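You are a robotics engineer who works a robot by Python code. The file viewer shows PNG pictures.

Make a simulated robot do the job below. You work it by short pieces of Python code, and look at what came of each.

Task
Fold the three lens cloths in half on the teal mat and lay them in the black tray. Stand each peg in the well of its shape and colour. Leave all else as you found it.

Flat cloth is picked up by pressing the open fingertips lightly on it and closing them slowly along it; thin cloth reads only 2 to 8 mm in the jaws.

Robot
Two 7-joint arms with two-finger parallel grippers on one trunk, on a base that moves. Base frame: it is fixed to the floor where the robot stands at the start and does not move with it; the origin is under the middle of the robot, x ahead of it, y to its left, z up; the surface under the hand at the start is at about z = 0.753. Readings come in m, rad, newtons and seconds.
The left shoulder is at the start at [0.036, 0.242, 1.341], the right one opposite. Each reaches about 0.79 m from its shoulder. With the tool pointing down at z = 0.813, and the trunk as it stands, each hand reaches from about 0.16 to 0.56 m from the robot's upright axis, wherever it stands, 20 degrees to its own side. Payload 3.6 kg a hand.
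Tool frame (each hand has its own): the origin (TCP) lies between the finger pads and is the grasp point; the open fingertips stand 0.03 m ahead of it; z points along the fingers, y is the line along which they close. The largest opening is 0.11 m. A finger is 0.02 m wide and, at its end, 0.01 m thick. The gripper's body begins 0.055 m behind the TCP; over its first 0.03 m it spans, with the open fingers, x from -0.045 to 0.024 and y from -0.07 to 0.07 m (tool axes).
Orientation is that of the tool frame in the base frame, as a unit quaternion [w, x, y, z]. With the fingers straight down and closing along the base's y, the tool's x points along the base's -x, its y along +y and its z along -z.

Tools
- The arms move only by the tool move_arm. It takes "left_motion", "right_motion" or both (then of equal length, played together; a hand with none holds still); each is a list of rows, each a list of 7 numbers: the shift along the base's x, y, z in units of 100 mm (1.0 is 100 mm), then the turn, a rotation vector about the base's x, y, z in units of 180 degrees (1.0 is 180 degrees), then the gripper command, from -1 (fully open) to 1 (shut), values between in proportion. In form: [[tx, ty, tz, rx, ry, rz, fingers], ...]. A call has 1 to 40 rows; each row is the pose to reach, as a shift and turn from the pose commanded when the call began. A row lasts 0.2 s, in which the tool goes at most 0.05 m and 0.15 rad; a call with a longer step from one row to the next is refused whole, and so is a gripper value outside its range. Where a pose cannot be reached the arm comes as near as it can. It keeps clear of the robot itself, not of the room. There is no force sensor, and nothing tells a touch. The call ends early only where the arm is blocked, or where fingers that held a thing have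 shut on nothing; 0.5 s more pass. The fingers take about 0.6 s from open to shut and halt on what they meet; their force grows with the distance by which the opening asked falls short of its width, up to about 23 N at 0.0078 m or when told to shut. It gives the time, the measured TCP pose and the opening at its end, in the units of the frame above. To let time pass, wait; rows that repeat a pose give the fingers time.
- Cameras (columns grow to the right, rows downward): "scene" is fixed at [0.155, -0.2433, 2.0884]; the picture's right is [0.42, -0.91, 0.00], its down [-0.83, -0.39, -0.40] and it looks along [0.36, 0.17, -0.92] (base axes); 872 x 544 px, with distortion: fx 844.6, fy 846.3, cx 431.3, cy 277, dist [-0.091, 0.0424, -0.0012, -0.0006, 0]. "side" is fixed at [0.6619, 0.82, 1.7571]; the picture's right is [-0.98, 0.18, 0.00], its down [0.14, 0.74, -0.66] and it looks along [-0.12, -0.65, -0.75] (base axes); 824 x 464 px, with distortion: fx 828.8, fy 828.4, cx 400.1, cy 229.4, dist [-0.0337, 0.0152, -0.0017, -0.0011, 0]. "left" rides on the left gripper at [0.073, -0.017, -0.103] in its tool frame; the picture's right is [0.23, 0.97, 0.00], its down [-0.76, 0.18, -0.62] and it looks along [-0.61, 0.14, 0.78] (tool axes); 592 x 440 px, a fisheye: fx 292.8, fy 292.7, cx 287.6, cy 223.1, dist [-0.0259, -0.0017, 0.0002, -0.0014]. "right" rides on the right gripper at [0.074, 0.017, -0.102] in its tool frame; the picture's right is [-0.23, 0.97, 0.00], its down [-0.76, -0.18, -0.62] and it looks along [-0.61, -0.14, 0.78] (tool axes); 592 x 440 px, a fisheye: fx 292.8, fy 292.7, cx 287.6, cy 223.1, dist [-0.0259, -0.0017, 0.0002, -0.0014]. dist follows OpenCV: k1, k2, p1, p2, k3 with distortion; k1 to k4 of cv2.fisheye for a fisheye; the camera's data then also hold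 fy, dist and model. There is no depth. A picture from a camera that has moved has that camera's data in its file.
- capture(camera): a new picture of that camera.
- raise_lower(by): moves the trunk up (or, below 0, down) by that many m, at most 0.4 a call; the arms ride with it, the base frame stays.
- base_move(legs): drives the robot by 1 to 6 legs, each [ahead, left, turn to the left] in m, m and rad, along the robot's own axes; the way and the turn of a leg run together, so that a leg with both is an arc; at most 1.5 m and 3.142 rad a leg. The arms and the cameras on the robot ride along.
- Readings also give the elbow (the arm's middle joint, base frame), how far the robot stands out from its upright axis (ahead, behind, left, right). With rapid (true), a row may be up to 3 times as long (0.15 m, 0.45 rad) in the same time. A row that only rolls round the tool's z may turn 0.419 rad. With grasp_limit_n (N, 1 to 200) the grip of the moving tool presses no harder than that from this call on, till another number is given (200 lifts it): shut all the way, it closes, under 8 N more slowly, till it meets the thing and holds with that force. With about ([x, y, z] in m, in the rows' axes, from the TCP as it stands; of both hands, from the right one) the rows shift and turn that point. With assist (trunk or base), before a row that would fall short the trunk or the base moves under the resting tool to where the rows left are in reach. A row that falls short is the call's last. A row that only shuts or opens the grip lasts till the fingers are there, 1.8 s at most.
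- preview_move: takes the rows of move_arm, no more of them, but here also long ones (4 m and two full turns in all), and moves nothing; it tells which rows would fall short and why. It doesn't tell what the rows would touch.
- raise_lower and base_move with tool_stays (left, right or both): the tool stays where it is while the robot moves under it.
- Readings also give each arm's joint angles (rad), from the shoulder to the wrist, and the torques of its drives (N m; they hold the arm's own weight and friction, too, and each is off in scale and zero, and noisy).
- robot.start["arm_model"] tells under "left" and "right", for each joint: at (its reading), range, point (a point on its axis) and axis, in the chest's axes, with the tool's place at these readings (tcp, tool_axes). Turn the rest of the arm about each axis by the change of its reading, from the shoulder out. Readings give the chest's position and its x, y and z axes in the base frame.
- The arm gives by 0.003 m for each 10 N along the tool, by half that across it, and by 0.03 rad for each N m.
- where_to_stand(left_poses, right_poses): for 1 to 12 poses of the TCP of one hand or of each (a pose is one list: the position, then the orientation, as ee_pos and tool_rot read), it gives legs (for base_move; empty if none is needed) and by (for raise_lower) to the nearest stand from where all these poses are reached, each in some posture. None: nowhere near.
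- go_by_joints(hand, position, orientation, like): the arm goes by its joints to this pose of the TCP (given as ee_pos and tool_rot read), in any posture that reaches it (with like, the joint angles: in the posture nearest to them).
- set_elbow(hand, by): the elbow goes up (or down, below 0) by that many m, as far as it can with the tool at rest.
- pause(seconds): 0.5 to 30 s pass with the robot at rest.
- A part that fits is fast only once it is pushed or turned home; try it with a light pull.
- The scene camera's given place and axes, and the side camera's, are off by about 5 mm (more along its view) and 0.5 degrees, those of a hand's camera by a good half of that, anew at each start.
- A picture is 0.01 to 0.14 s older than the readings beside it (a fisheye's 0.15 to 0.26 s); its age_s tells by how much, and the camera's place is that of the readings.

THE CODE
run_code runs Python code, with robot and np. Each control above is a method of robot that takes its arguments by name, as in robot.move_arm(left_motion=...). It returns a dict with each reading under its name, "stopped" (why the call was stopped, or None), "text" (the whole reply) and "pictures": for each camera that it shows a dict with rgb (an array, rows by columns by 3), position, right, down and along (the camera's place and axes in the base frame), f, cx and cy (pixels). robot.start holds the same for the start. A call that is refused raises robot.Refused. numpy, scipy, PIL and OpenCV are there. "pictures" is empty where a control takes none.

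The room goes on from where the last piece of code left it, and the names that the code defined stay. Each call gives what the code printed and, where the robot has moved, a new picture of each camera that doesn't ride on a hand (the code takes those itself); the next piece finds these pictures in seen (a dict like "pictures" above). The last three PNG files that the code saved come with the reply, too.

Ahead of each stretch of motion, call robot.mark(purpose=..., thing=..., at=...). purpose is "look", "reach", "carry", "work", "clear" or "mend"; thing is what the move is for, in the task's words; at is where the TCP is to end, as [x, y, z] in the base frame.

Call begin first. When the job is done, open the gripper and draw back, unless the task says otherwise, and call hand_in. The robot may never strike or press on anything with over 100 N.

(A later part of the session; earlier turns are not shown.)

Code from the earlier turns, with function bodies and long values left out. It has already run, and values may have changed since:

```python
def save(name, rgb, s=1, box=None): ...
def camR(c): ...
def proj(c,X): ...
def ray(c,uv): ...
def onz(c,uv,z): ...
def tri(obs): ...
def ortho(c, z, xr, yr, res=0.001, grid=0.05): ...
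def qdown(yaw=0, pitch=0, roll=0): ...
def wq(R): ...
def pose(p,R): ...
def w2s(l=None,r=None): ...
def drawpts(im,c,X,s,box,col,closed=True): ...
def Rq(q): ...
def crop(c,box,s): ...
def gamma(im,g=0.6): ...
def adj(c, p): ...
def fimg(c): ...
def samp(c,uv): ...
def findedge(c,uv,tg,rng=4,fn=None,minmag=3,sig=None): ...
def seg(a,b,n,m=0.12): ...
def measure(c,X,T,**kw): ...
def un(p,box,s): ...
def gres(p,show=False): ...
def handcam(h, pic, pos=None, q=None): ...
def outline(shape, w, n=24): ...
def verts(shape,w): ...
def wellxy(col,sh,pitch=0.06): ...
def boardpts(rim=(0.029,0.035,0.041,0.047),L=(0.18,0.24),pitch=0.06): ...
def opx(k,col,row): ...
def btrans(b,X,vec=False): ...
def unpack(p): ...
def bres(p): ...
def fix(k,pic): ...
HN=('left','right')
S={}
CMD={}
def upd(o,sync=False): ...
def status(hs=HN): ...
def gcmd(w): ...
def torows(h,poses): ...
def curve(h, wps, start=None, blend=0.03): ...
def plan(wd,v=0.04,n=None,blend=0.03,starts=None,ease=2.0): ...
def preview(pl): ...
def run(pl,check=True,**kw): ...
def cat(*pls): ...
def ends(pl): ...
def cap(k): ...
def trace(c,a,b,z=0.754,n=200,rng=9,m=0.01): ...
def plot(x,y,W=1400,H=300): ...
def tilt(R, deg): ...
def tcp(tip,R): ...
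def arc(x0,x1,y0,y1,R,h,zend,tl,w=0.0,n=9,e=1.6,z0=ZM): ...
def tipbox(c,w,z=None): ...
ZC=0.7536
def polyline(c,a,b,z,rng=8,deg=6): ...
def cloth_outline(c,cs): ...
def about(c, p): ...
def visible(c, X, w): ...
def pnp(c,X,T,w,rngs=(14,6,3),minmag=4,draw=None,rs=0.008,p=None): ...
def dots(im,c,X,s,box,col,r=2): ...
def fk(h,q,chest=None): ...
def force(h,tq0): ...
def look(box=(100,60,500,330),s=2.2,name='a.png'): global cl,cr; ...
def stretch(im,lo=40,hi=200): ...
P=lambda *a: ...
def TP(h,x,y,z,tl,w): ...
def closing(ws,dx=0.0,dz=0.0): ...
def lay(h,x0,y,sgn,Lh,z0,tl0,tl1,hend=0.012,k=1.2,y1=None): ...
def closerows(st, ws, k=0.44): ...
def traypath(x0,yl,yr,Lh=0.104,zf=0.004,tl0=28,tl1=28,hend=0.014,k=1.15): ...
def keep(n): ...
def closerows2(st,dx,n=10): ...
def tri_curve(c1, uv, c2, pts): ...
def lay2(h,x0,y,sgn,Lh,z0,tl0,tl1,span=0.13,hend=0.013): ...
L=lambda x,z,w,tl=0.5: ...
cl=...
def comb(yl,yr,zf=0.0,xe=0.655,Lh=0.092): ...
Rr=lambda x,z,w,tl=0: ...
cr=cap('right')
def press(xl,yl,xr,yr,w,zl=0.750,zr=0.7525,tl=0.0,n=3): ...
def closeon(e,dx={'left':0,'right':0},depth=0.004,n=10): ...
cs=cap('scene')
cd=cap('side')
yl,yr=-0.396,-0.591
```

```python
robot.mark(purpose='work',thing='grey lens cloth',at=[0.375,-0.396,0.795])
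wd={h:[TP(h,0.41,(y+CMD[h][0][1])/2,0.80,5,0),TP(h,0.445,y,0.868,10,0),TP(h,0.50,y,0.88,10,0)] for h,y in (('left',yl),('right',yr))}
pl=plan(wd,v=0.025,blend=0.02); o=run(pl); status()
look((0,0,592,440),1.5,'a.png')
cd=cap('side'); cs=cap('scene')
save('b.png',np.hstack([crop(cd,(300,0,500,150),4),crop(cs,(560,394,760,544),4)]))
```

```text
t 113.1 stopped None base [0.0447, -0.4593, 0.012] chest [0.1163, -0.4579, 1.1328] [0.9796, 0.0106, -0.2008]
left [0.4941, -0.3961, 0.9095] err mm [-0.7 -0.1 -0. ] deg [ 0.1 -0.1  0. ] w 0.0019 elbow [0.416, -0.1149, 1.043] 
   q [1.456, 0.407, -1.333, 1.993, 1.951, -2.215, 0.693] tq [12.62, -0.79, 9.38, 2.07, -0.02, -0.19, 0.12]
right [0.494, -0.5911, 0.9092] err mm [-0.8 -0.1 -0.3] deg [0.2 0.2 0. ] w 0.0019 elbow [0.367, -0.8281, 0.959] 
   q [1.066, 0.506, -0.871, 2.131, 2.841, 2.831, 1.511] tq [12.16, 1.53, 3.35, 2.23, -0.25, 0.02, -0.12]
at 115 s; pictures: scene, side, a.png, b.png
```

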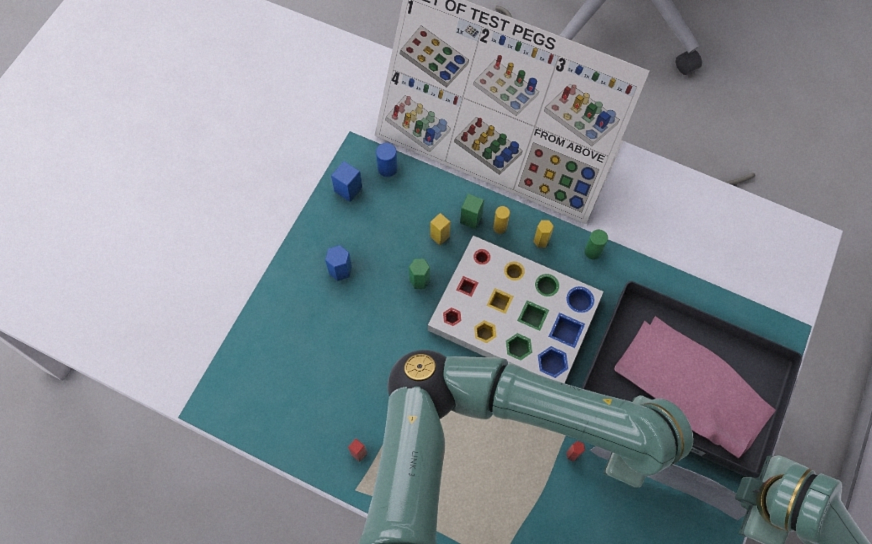

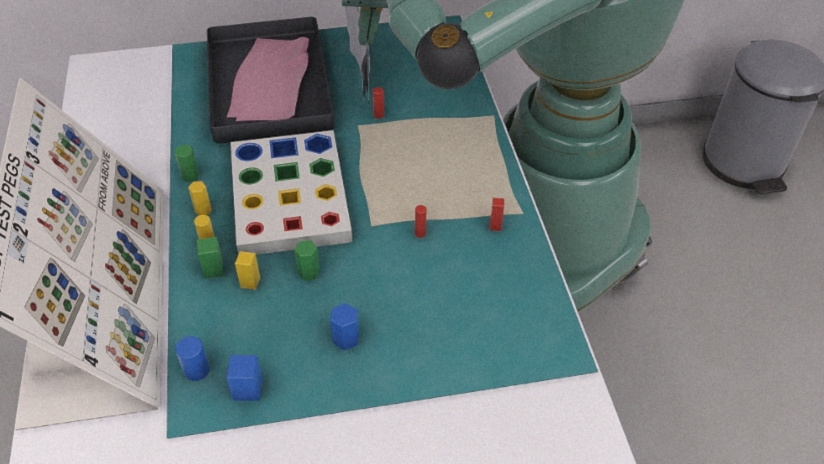

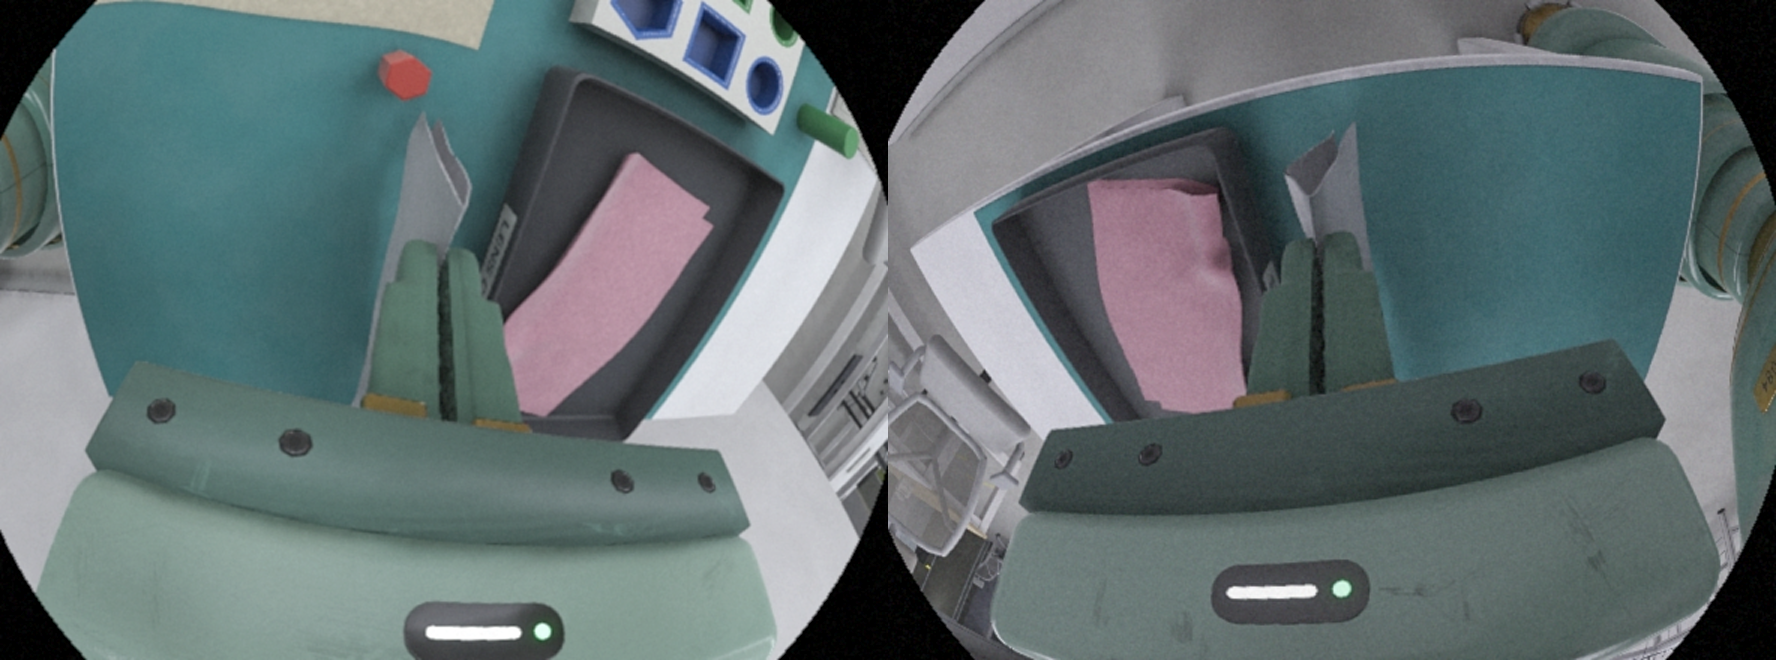

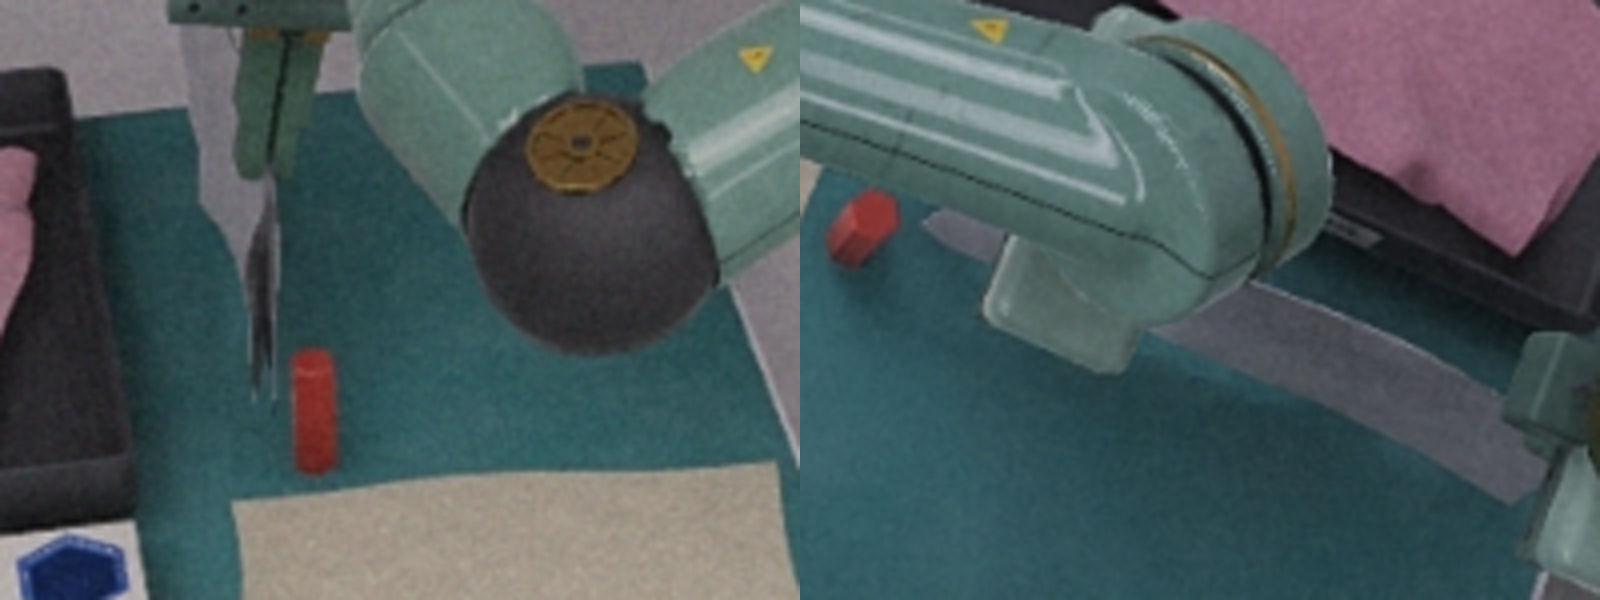

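```python
print(tri([(cl,np.array([425/1.5,112/1.5])),(cd,np.array([300+273/4,402/4])),(cs,np.array([560+(925-800)/4,394+222/4]))]))
print(tri([(cl,np.array([440/1.5,119/1.5])),(cd,np.array([300+254/4,398/4])),(cs,np.array([560+(932-800)/4,394+211/4]))]))
print(tri([(cr,np.array([(1356-888)/1.5,122/1.5])),(cs,np.array([560+(1513-800)/4,394+505/4]))]))
```

```text
(array([ 0.50439247, -0.36462792,  0.77375059]), [array([-2.7,  3. ]), array([-0.3,  0.1]), array([-1.4, -1.3])])
(array([ 0.51161657, -0.36625407,  0.77535983]), [array([-4. ,  2.3]), array([0.4, 0.4]), array([-0.4, -2.5])])
(array([ 0.49424276, -0.61498003,  0.77278422]), [array([-1.3,  0.6]), array([-0.1,  0.7])])
at 115 s; pictures: none, as the robot has not moved
```

```python
wd={h:lay2(h,0.499,y,-1,0.107,ZC+(0 if h=='left' else 0.0015),10,20,span=0.128,hend=0.012) for h,y in (('left',yl),('right',yr))}
pl=plan(wd,v=0.016,blend=0.01); print(len(pl['left'])); o=run(pl); status()
look((0,0,592,440),1.5,'a.png')
cd=cap('side'); cs=cap('scene')
save('b.png',np.hstack([crop(cd,(320,0,520,150),4),crop(cs,(540,394,740,544),4)]))
```

```text
13
t 118.1 stopped None base [0.0447, -0.4593, 0.012] chest [0.1163, -0.4578, 1.132] [0.9794, 0.0105, -0.2014]
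left [0.3603, -0.3961, 0.7941] err mm [-0.4 -0.1  0.3] deg [0.1 0.2 0.1] w 0.0019 elbow [0.39, -0.1231, 0.975] 
   q [1.26, 0.384, -1.791, 2.342, 1.398, -2.194, 1.148] tq [8.22, -1.71, 7.24, 3.87, 0.06, -0.44, 0.12]
right [0.36, -0.5905, 0.7945] err mm [-0.7  0.5 -0.8] deg [0.2 0.4 0.1] w 0.0019 elbow [0.2309, -0.8538, 0.872] 
   q [0.494, 0.604, -1.07, 2.499, 2.412, 2.489, 1.845] tq [6.22, 2.23, 0.95, 5.0, -0.27, 0.09, -0.11]
at 118 s; pictures: scene, side, a.png, b.png
```

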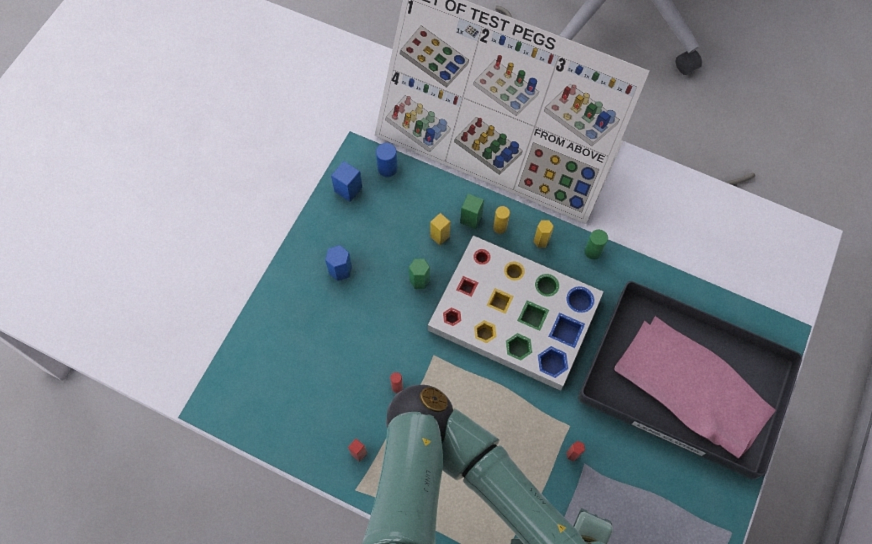

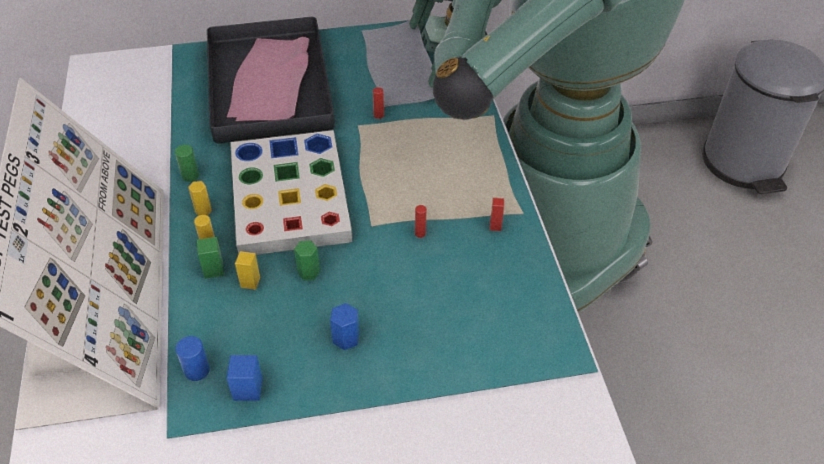

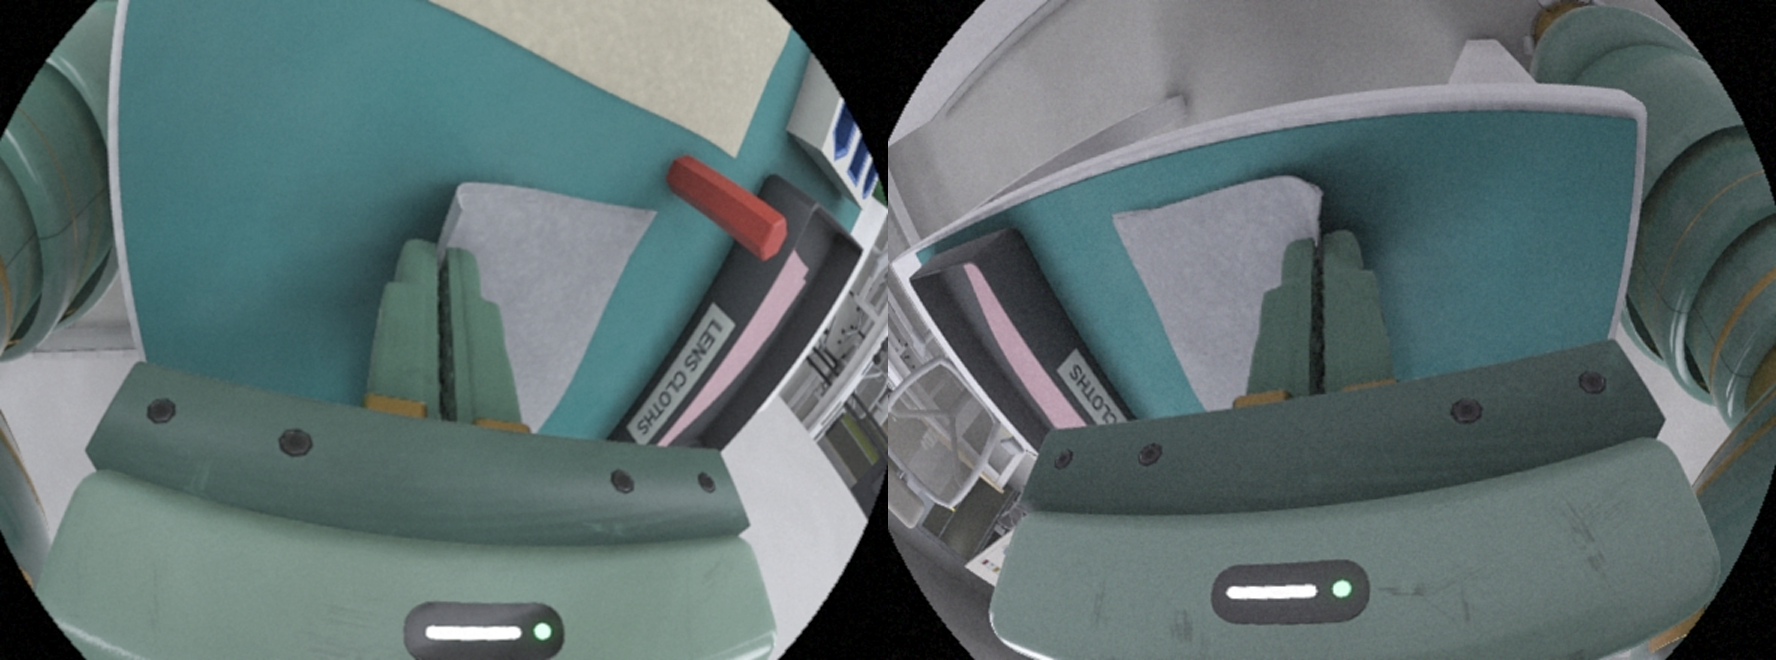

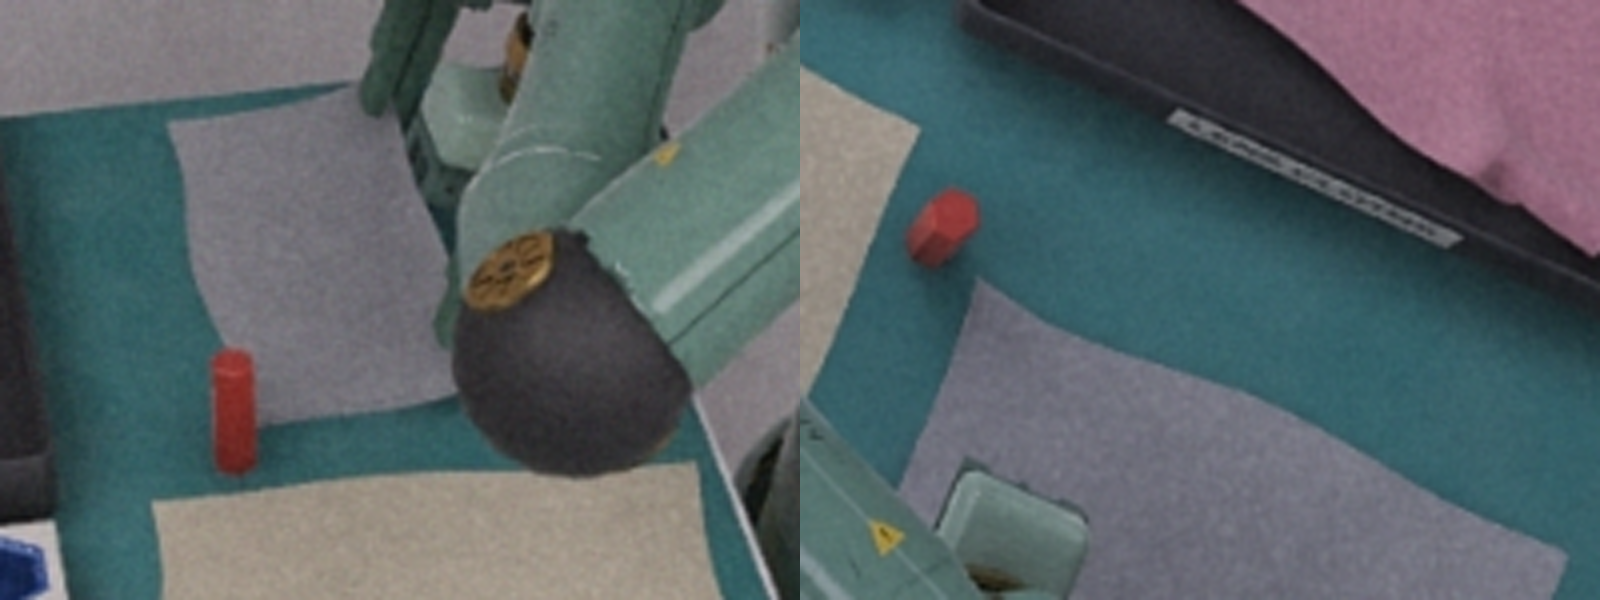

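```python
save('a.png',np.hstack([stretch(crop(cl,(280,100,460,230),5)),stretch(crop(cr,(130,100,310,230),5))]))
print(onz(cl,np.array([655/1.5,212/1.5]),0.755),onz(cr,np.array([(1113-888)/1.5,214/1.5]),0.755))
print(preview(plan({h:[TP(h,0.345,y,0.768,12,0.046),TP(h,0.345,y,0.79,5,0.046)] for h,y in (('left',yl),('right',yr))},v=0.01)))
```

```text
[ 0.47841482 -0.3644513   0.755     ] [ 0.47421543 -0.61580643  0.755     ]
every row is in reach
at 118 s; pictures: scene, side, a.png
```

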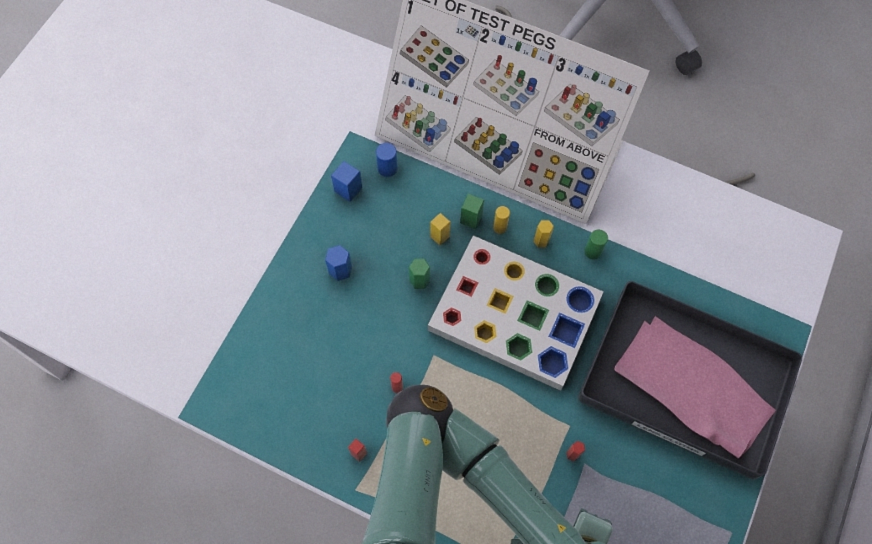

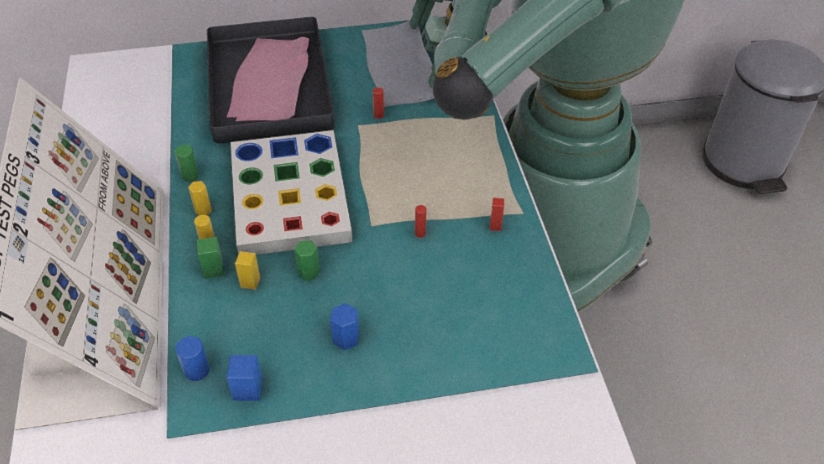

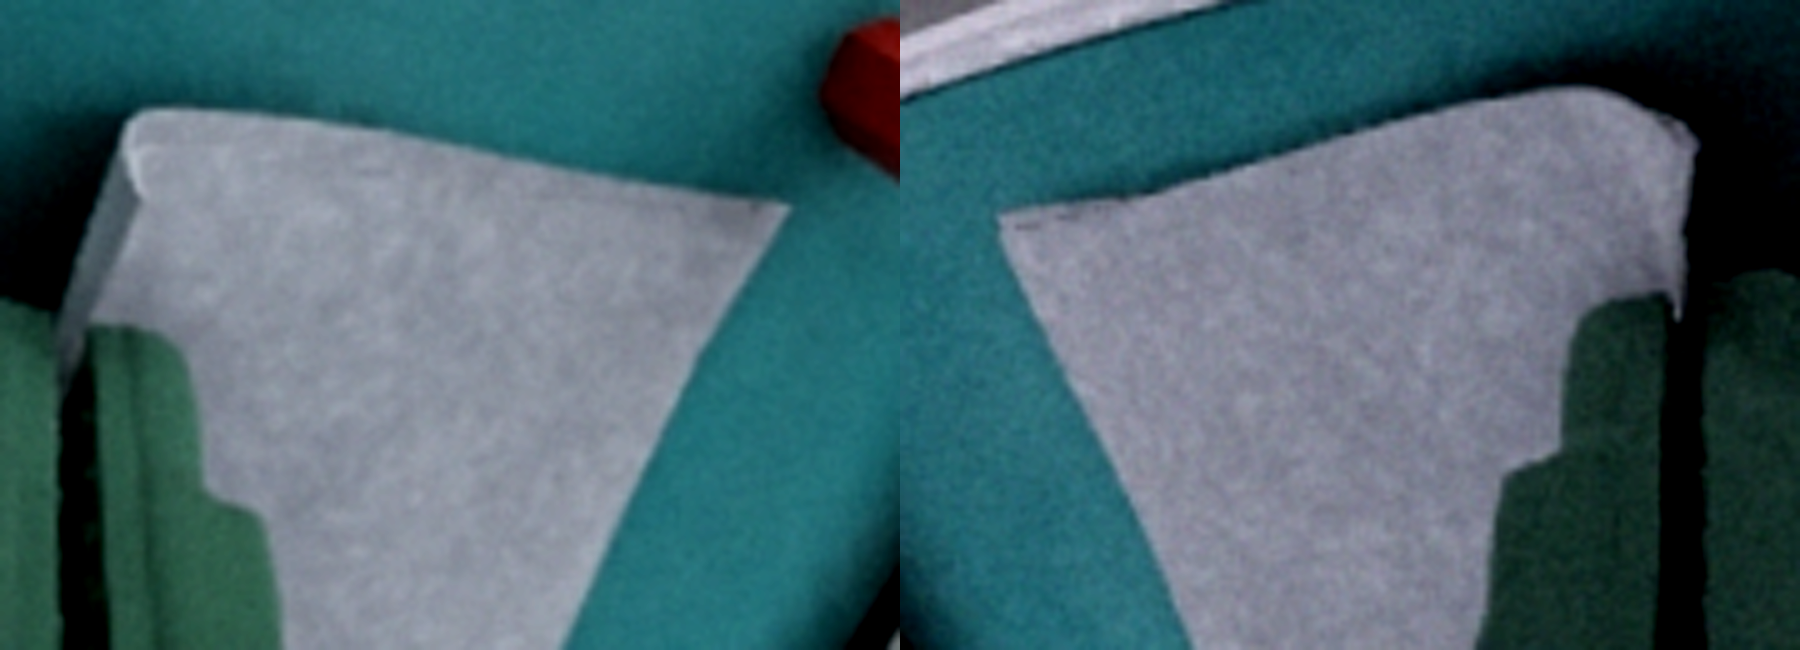

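```python
robot.mark(purpose='clear',thing='grey lens cloth',at=[0.362,-0.396,0.825])
wd={h:[TP(h,0.358,y,0.766+dz,17,0.022),TP(h,0.344,y,0.768+dz,12,0.044),TP(h,0.346,y,0.782+dz,6,0.044),TP(h,0.36,y,0.796+dz,0,0.044)] for h,y,dz in (('left',yl,0),('right',yr,0.0015))}
pl=plan(wd,n=9,blend=0.004); o=run(pl); status()
look((100,60,500,330),2.2,'a.png')
cd=cap('side'); cs=cap('scene')
save('b.png',np.hstack([crop(cd,(320,0,520,150),4),crop(cs,(540,394,740,544),4)]))
```

```text
t 121.5 stopped None base [0.0447, -0.4593, 0.012] chest [0.1164, -0.4577, 1.1321] [0.9794, 0.0105, -0.2015]
left [0.3595, -0.3955, 0.8259] err mm [-0.5  0.5 -0.1] deg [-0.   0.2 -0.2] w 0.0446 elbow [0.4359, -0.139, 1.125] 
   q [1.806, 0.323, -2.028, 2.257, 1.714, -1.429, 0.801] tq [10.97, -1.18, 8.57, 1.74, 0.28, -0.03, 0.13]
right [0.3596, -0.5905, 0.8268] err mm [-0.4  0.5 -0.7] deg [-0.1  0.2 -0. ] w 0.0443 elbow [0.293, -0.8461, 0.8988] 
   q [0.733, 0.569, -0.979, 2.405, 2.723, 2.866, 1.674] tq [8.23, 1.81, 1.62, 3.96, -0.07, 0.21, -0.04]
at 121 s; pictures: scene, side, a.png, b.png
```

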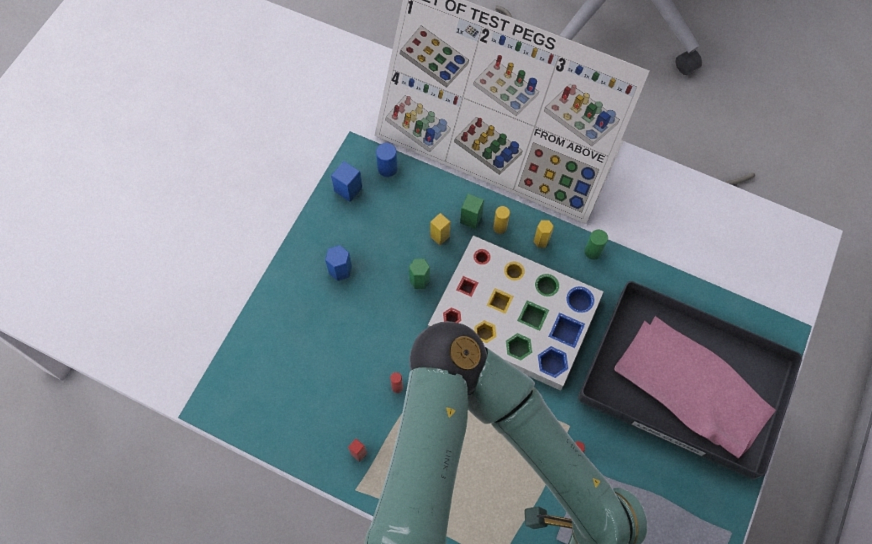

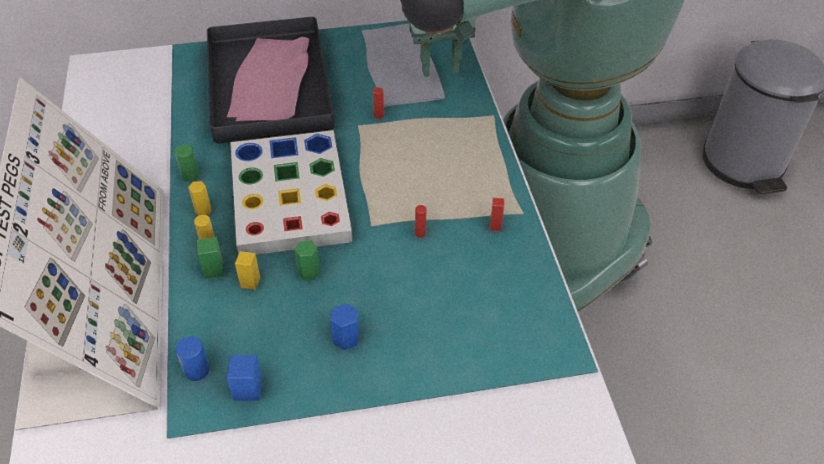

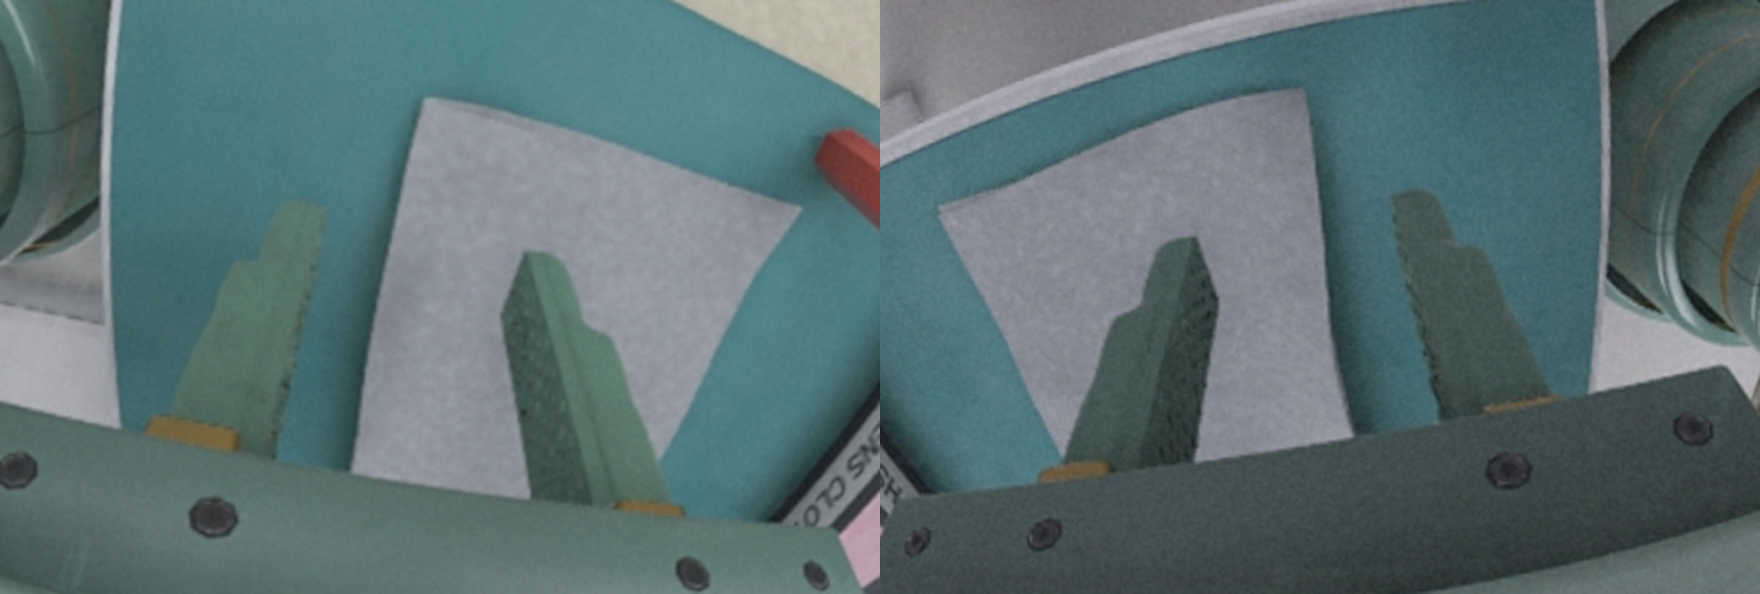

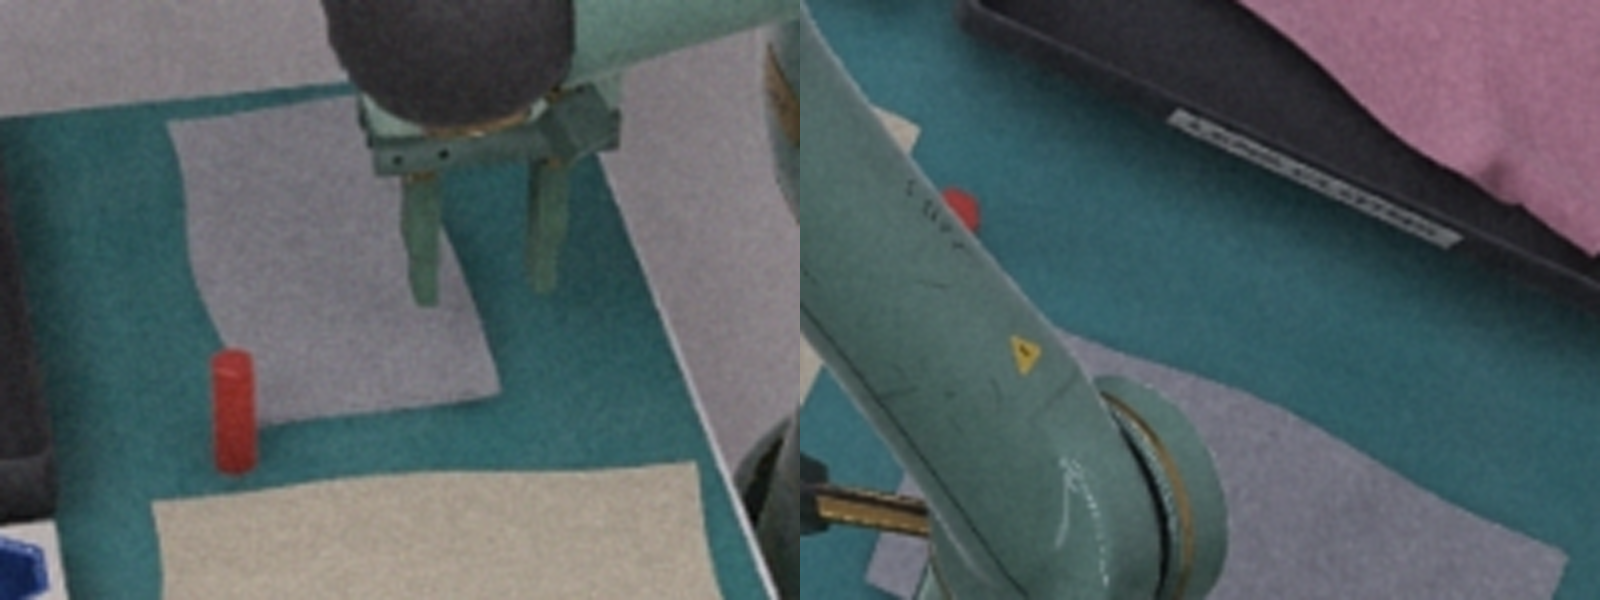

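```python
box=(100,60,500,330)
print(tri([(cl,un((425,97),box,2.2)),(cd,np.array([320+499/4,390/4])),(cs,np.array([540+(867-800)/4,394+580/4]))]))
for z in (0.755,0.760):
    print(z,'L',[onz(cl,un(p,box,2.2),z).round(4) for p in ((425,97),(395,220),(372,330),(352,465),(802,208))])
    print(z,'R',[onz(cr,un((p[0]-880,p[1]),box,2.2),z).round(4) for p in ((1305,90),(1322,230),(1332,340),(1354,432),(938,208))])
save('a.png',np.hstack([stretch(crop(cl,(270,80,480,230),4.5)),stretch(crop(cr,(110,80,320,230),4.5))]))
```

```text
(array([ 0.35665325, -0.36919071,  0.75452609]), [array([1.5, 4. ]), array([0.5, 0.3]), array([-1.1, -0. ])])
0.755 L [array([ 0.3552, -0.3668,  0.755 ]), array([ 0.3554, -0.4049,  0.755 ]), array([ 0.3565, -0.4453,  0.755 ]), array([ 0.3609, -0.5113,  0.755 ]), array([ 0.48  , -0.3641,  0.755 ])]
0.755 R [array([ 0.3512, -0.6178,  0.755 ]), array([ 0.3558, -0.5739,  0.755 ]), array([ 0.3609, -0.5325,  0.755 ]), array([ 0.361 , -0.4877,  0.755 ]), array([ 0.4745, -0.6156,  0.755 ])]
0.76 L [array([ 0.3548, -0.3655,  0.76  ]), array([ 0.3551, -0.4025,  0.76  ]), array([ 0.3561, -0.4416,  0.76  ]), array([ 0.3604, -0.5057,  0.76  ]), array([ 0.4759, -0.3629,  0.76  ])]
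0.76 R [array([ 0.351 , -0.6191,  0.76  ]), array([ 0.3555, -0.5764,  0.76  ]), array([ 0.3604, -0.5362,  0.76  ]), array([ 0.3605, -0.4926,  0.76  ]), array([ 0.4708, -0.6169,  0.76  ])]
at 121 s; pictures: a.png
```

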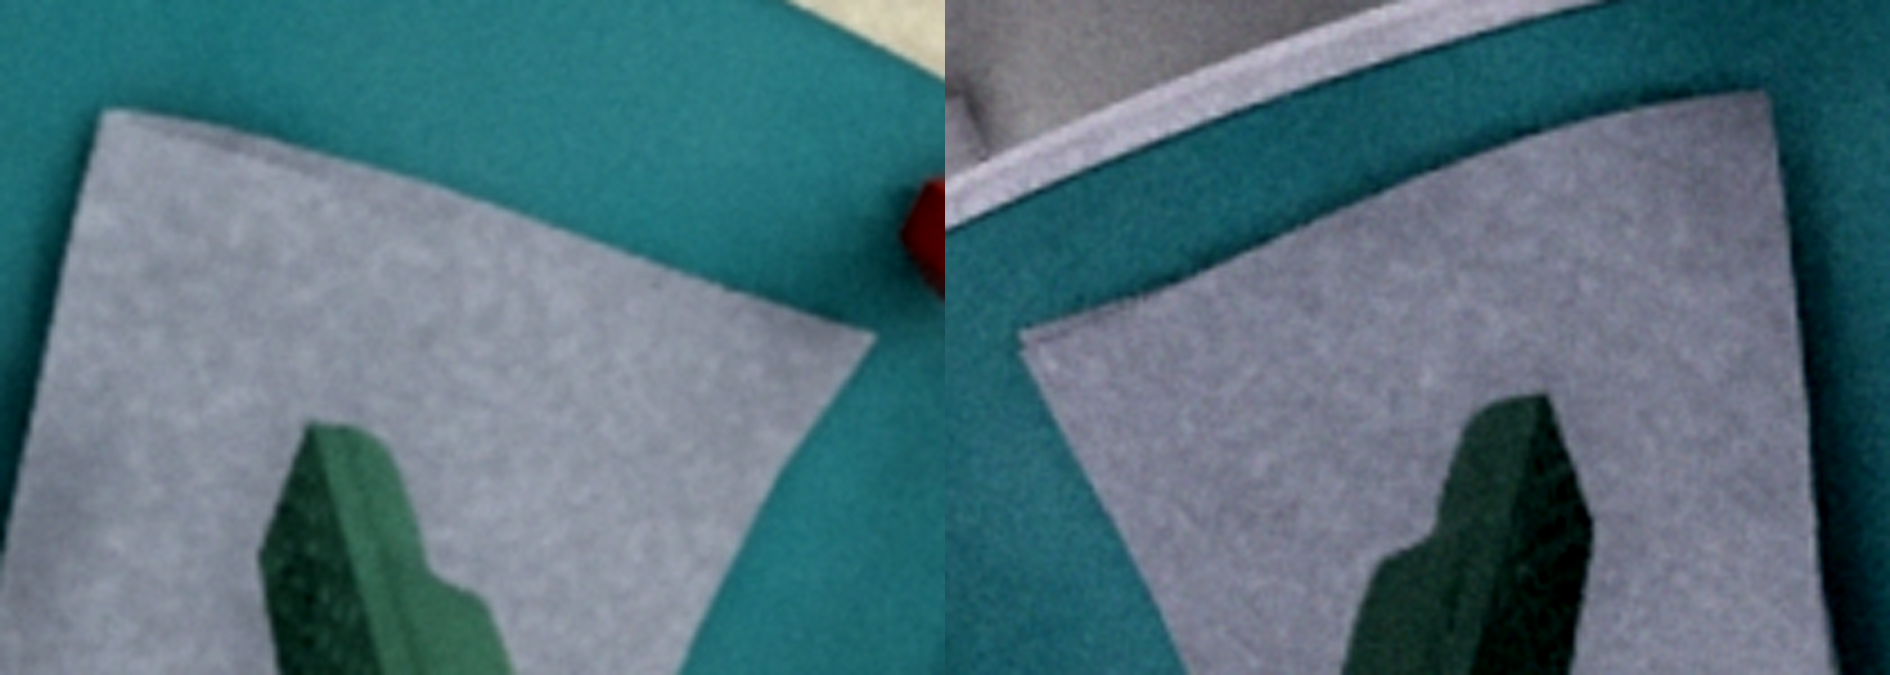

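```python
robot.mark(purpose='reach',thing='grey lens cloth',at=[0.378,-0.396,0.783])
pl=plan({'left':[TP('left',0.368,yl,0.764,1,0.042)],'right':[TP('right',0.367,yr,0.765,1,0.042)]},n=3)
pl2=plan({'left':[TP('left',0.368,yl,0.7505,1,0.042)],'right':[TP('right',0.367,yr,0.752,1,0.042)]},n=3,starts=ends(pl))
run(cat(pl,pl2))
e={h:S[h+'_ee_pos'][2]-CMD[h][0][2] for h in HN}; print(e)
def dxf(u,a=0.009):
    u0=a/0.040
    return -0.020*u if u<u0 else -0.020*u0+(u-u0)*0.020
assert all(0.0015<v<0.007 for v in e.values())
closeon(e,dx={'left':dxf,'right':dxf},depth=0.004,n=10)
status(); look(name='a.png')
```

```text
{'left': np.float64(0.0033045691453085224), 'right': np.float64(0.0031045691453084334)}
widths [0.0022, 0.0019] [[0.3763, -0.3981, 0.787], [0.3763, -0.5899, 0.7862]]
t 126.1 stopped None base [0.0448, -0.4593, 0.012] chest [0.1152, -0.4581, 1.133] [0.9798, 0.0106, -0.1996]
left [0.3763, -0.3981, 0.787] err mm [-2.2 -2.1  4.9] deg [-0.5 -0.1 -0.1] w 0.0022 elbow [0.4351, -0.1391, 1.0949] 
   q [1.709, 0.319, -2.068, 2.152, 1.59, -1.395, 0.742] tq [9.23, 1.85, 1.55, 0.85, 0.29, -1.31, 0.17]
right [0.3763, -0.5899, 0.7862] err mm [-1.2  1.1  2.8] deg [0.4 0.3 0.2] w 0.0019 elbow [0.2592, -0.8359, 0.874] 
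   q [0.574, 0.529, -0.897, 2.292, 2.705, 2.663, 1.646] tq [5.82, 3.94, 1.1, 2.43, -0.47, 0.0, -0.06]
at 126 s; pictures: scene, side, a.png
```

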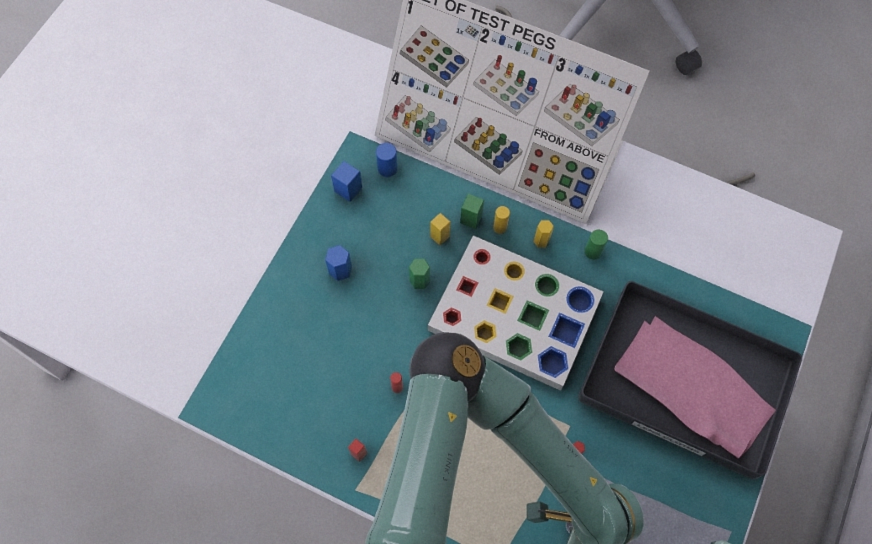

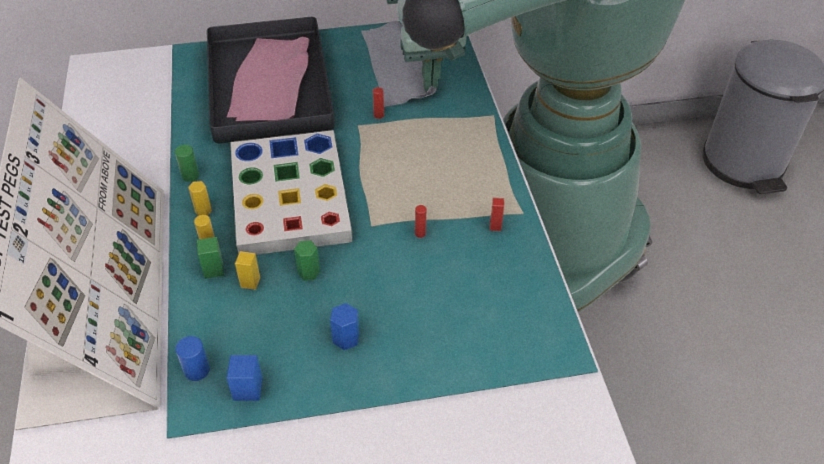

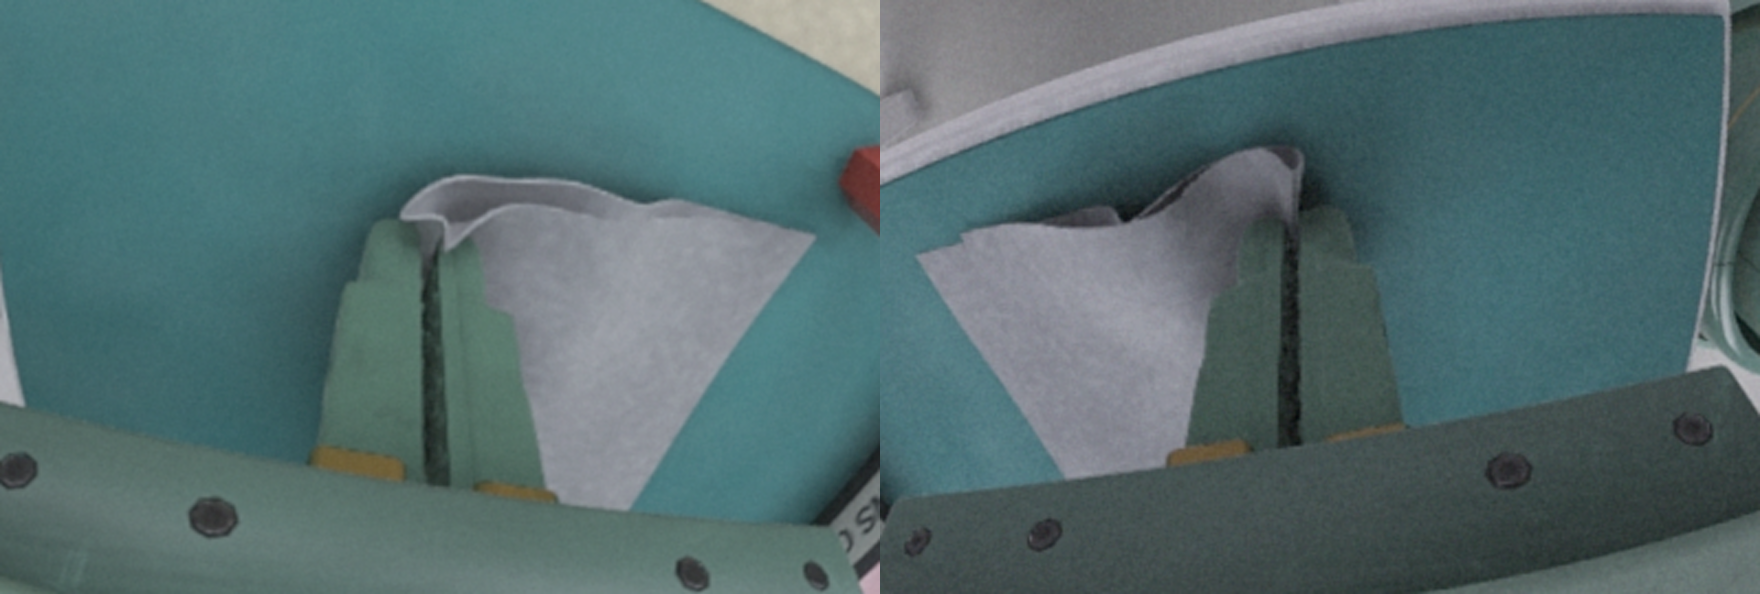

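```python
robot.mark(purpose='carry',thing='grey lens cloth',at=[0.658,-0.378,0.803])
wd={}
for h,y,dz in (('left',yl,0),('right',yr,0.002)):
    wd[h]=[TP(h,0.392,y,0.79+dz,8,0),TP(h,0.455,y,0.87+dz,14,0),TP(h,0.54,y,0.912+dz,19,0),TP(h,0.62,y+0.010,0.912+dz,21,0),TP(h,0.72,y+0.018,0.905+dz,24,0),TP(h,0.79,y+0.018,0.917+dz,30,0),TP(h,0.812,y+0.018,0.903+dz,32,0)]
pl=plan(wd,v=0.032,blend=0.02); print(len(pl['left'])); o=run(pl); status()
look((0,0,592,440),1.5,'a.png')
cd=cap('side'); cs=cap('scene')
save('b.png',np.hstack([crop(cd,(150,0,350,150),4),crop(cs,(600,250,840,430),10/3)]))
```

```text
18
t 130.4 stopped None base [0.0447, -0.4593, 0.012] chest [0.1164, -0.4579, 1.1325] [0.9795, 0.0106, -0.2013]
left [0.7962, -0.3778, 0.9285] err mm [0.1 0.2 0.1] deg [-0.  -0.   0.1] w 0.0022 elbow [0.4449, -0.234, 1.1161] 
   q [1.744, 0.024, -1.691, 0.663, 1.613, -1.216, -0.49] tq [18.33, -0.25, 5.77, 0.2, -0.24, 0.14, 0.11]
right [0.7953, -0.573, 0.9303] err mm [-0.8  0.  -0.1] deg [0.2 0.2 0. ] w 0.0019 elbow [0.424, -0.641, 1.015] 
   q [1.3, -0.166, -0.152, 0.84, 2.567, 1.681, 1.297] tq [19.12, -0.04, -1.84, 6.58, -0.25, -0.27, -0.04]
at 131 s; pictures: scene, side, a.png, b.png
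```

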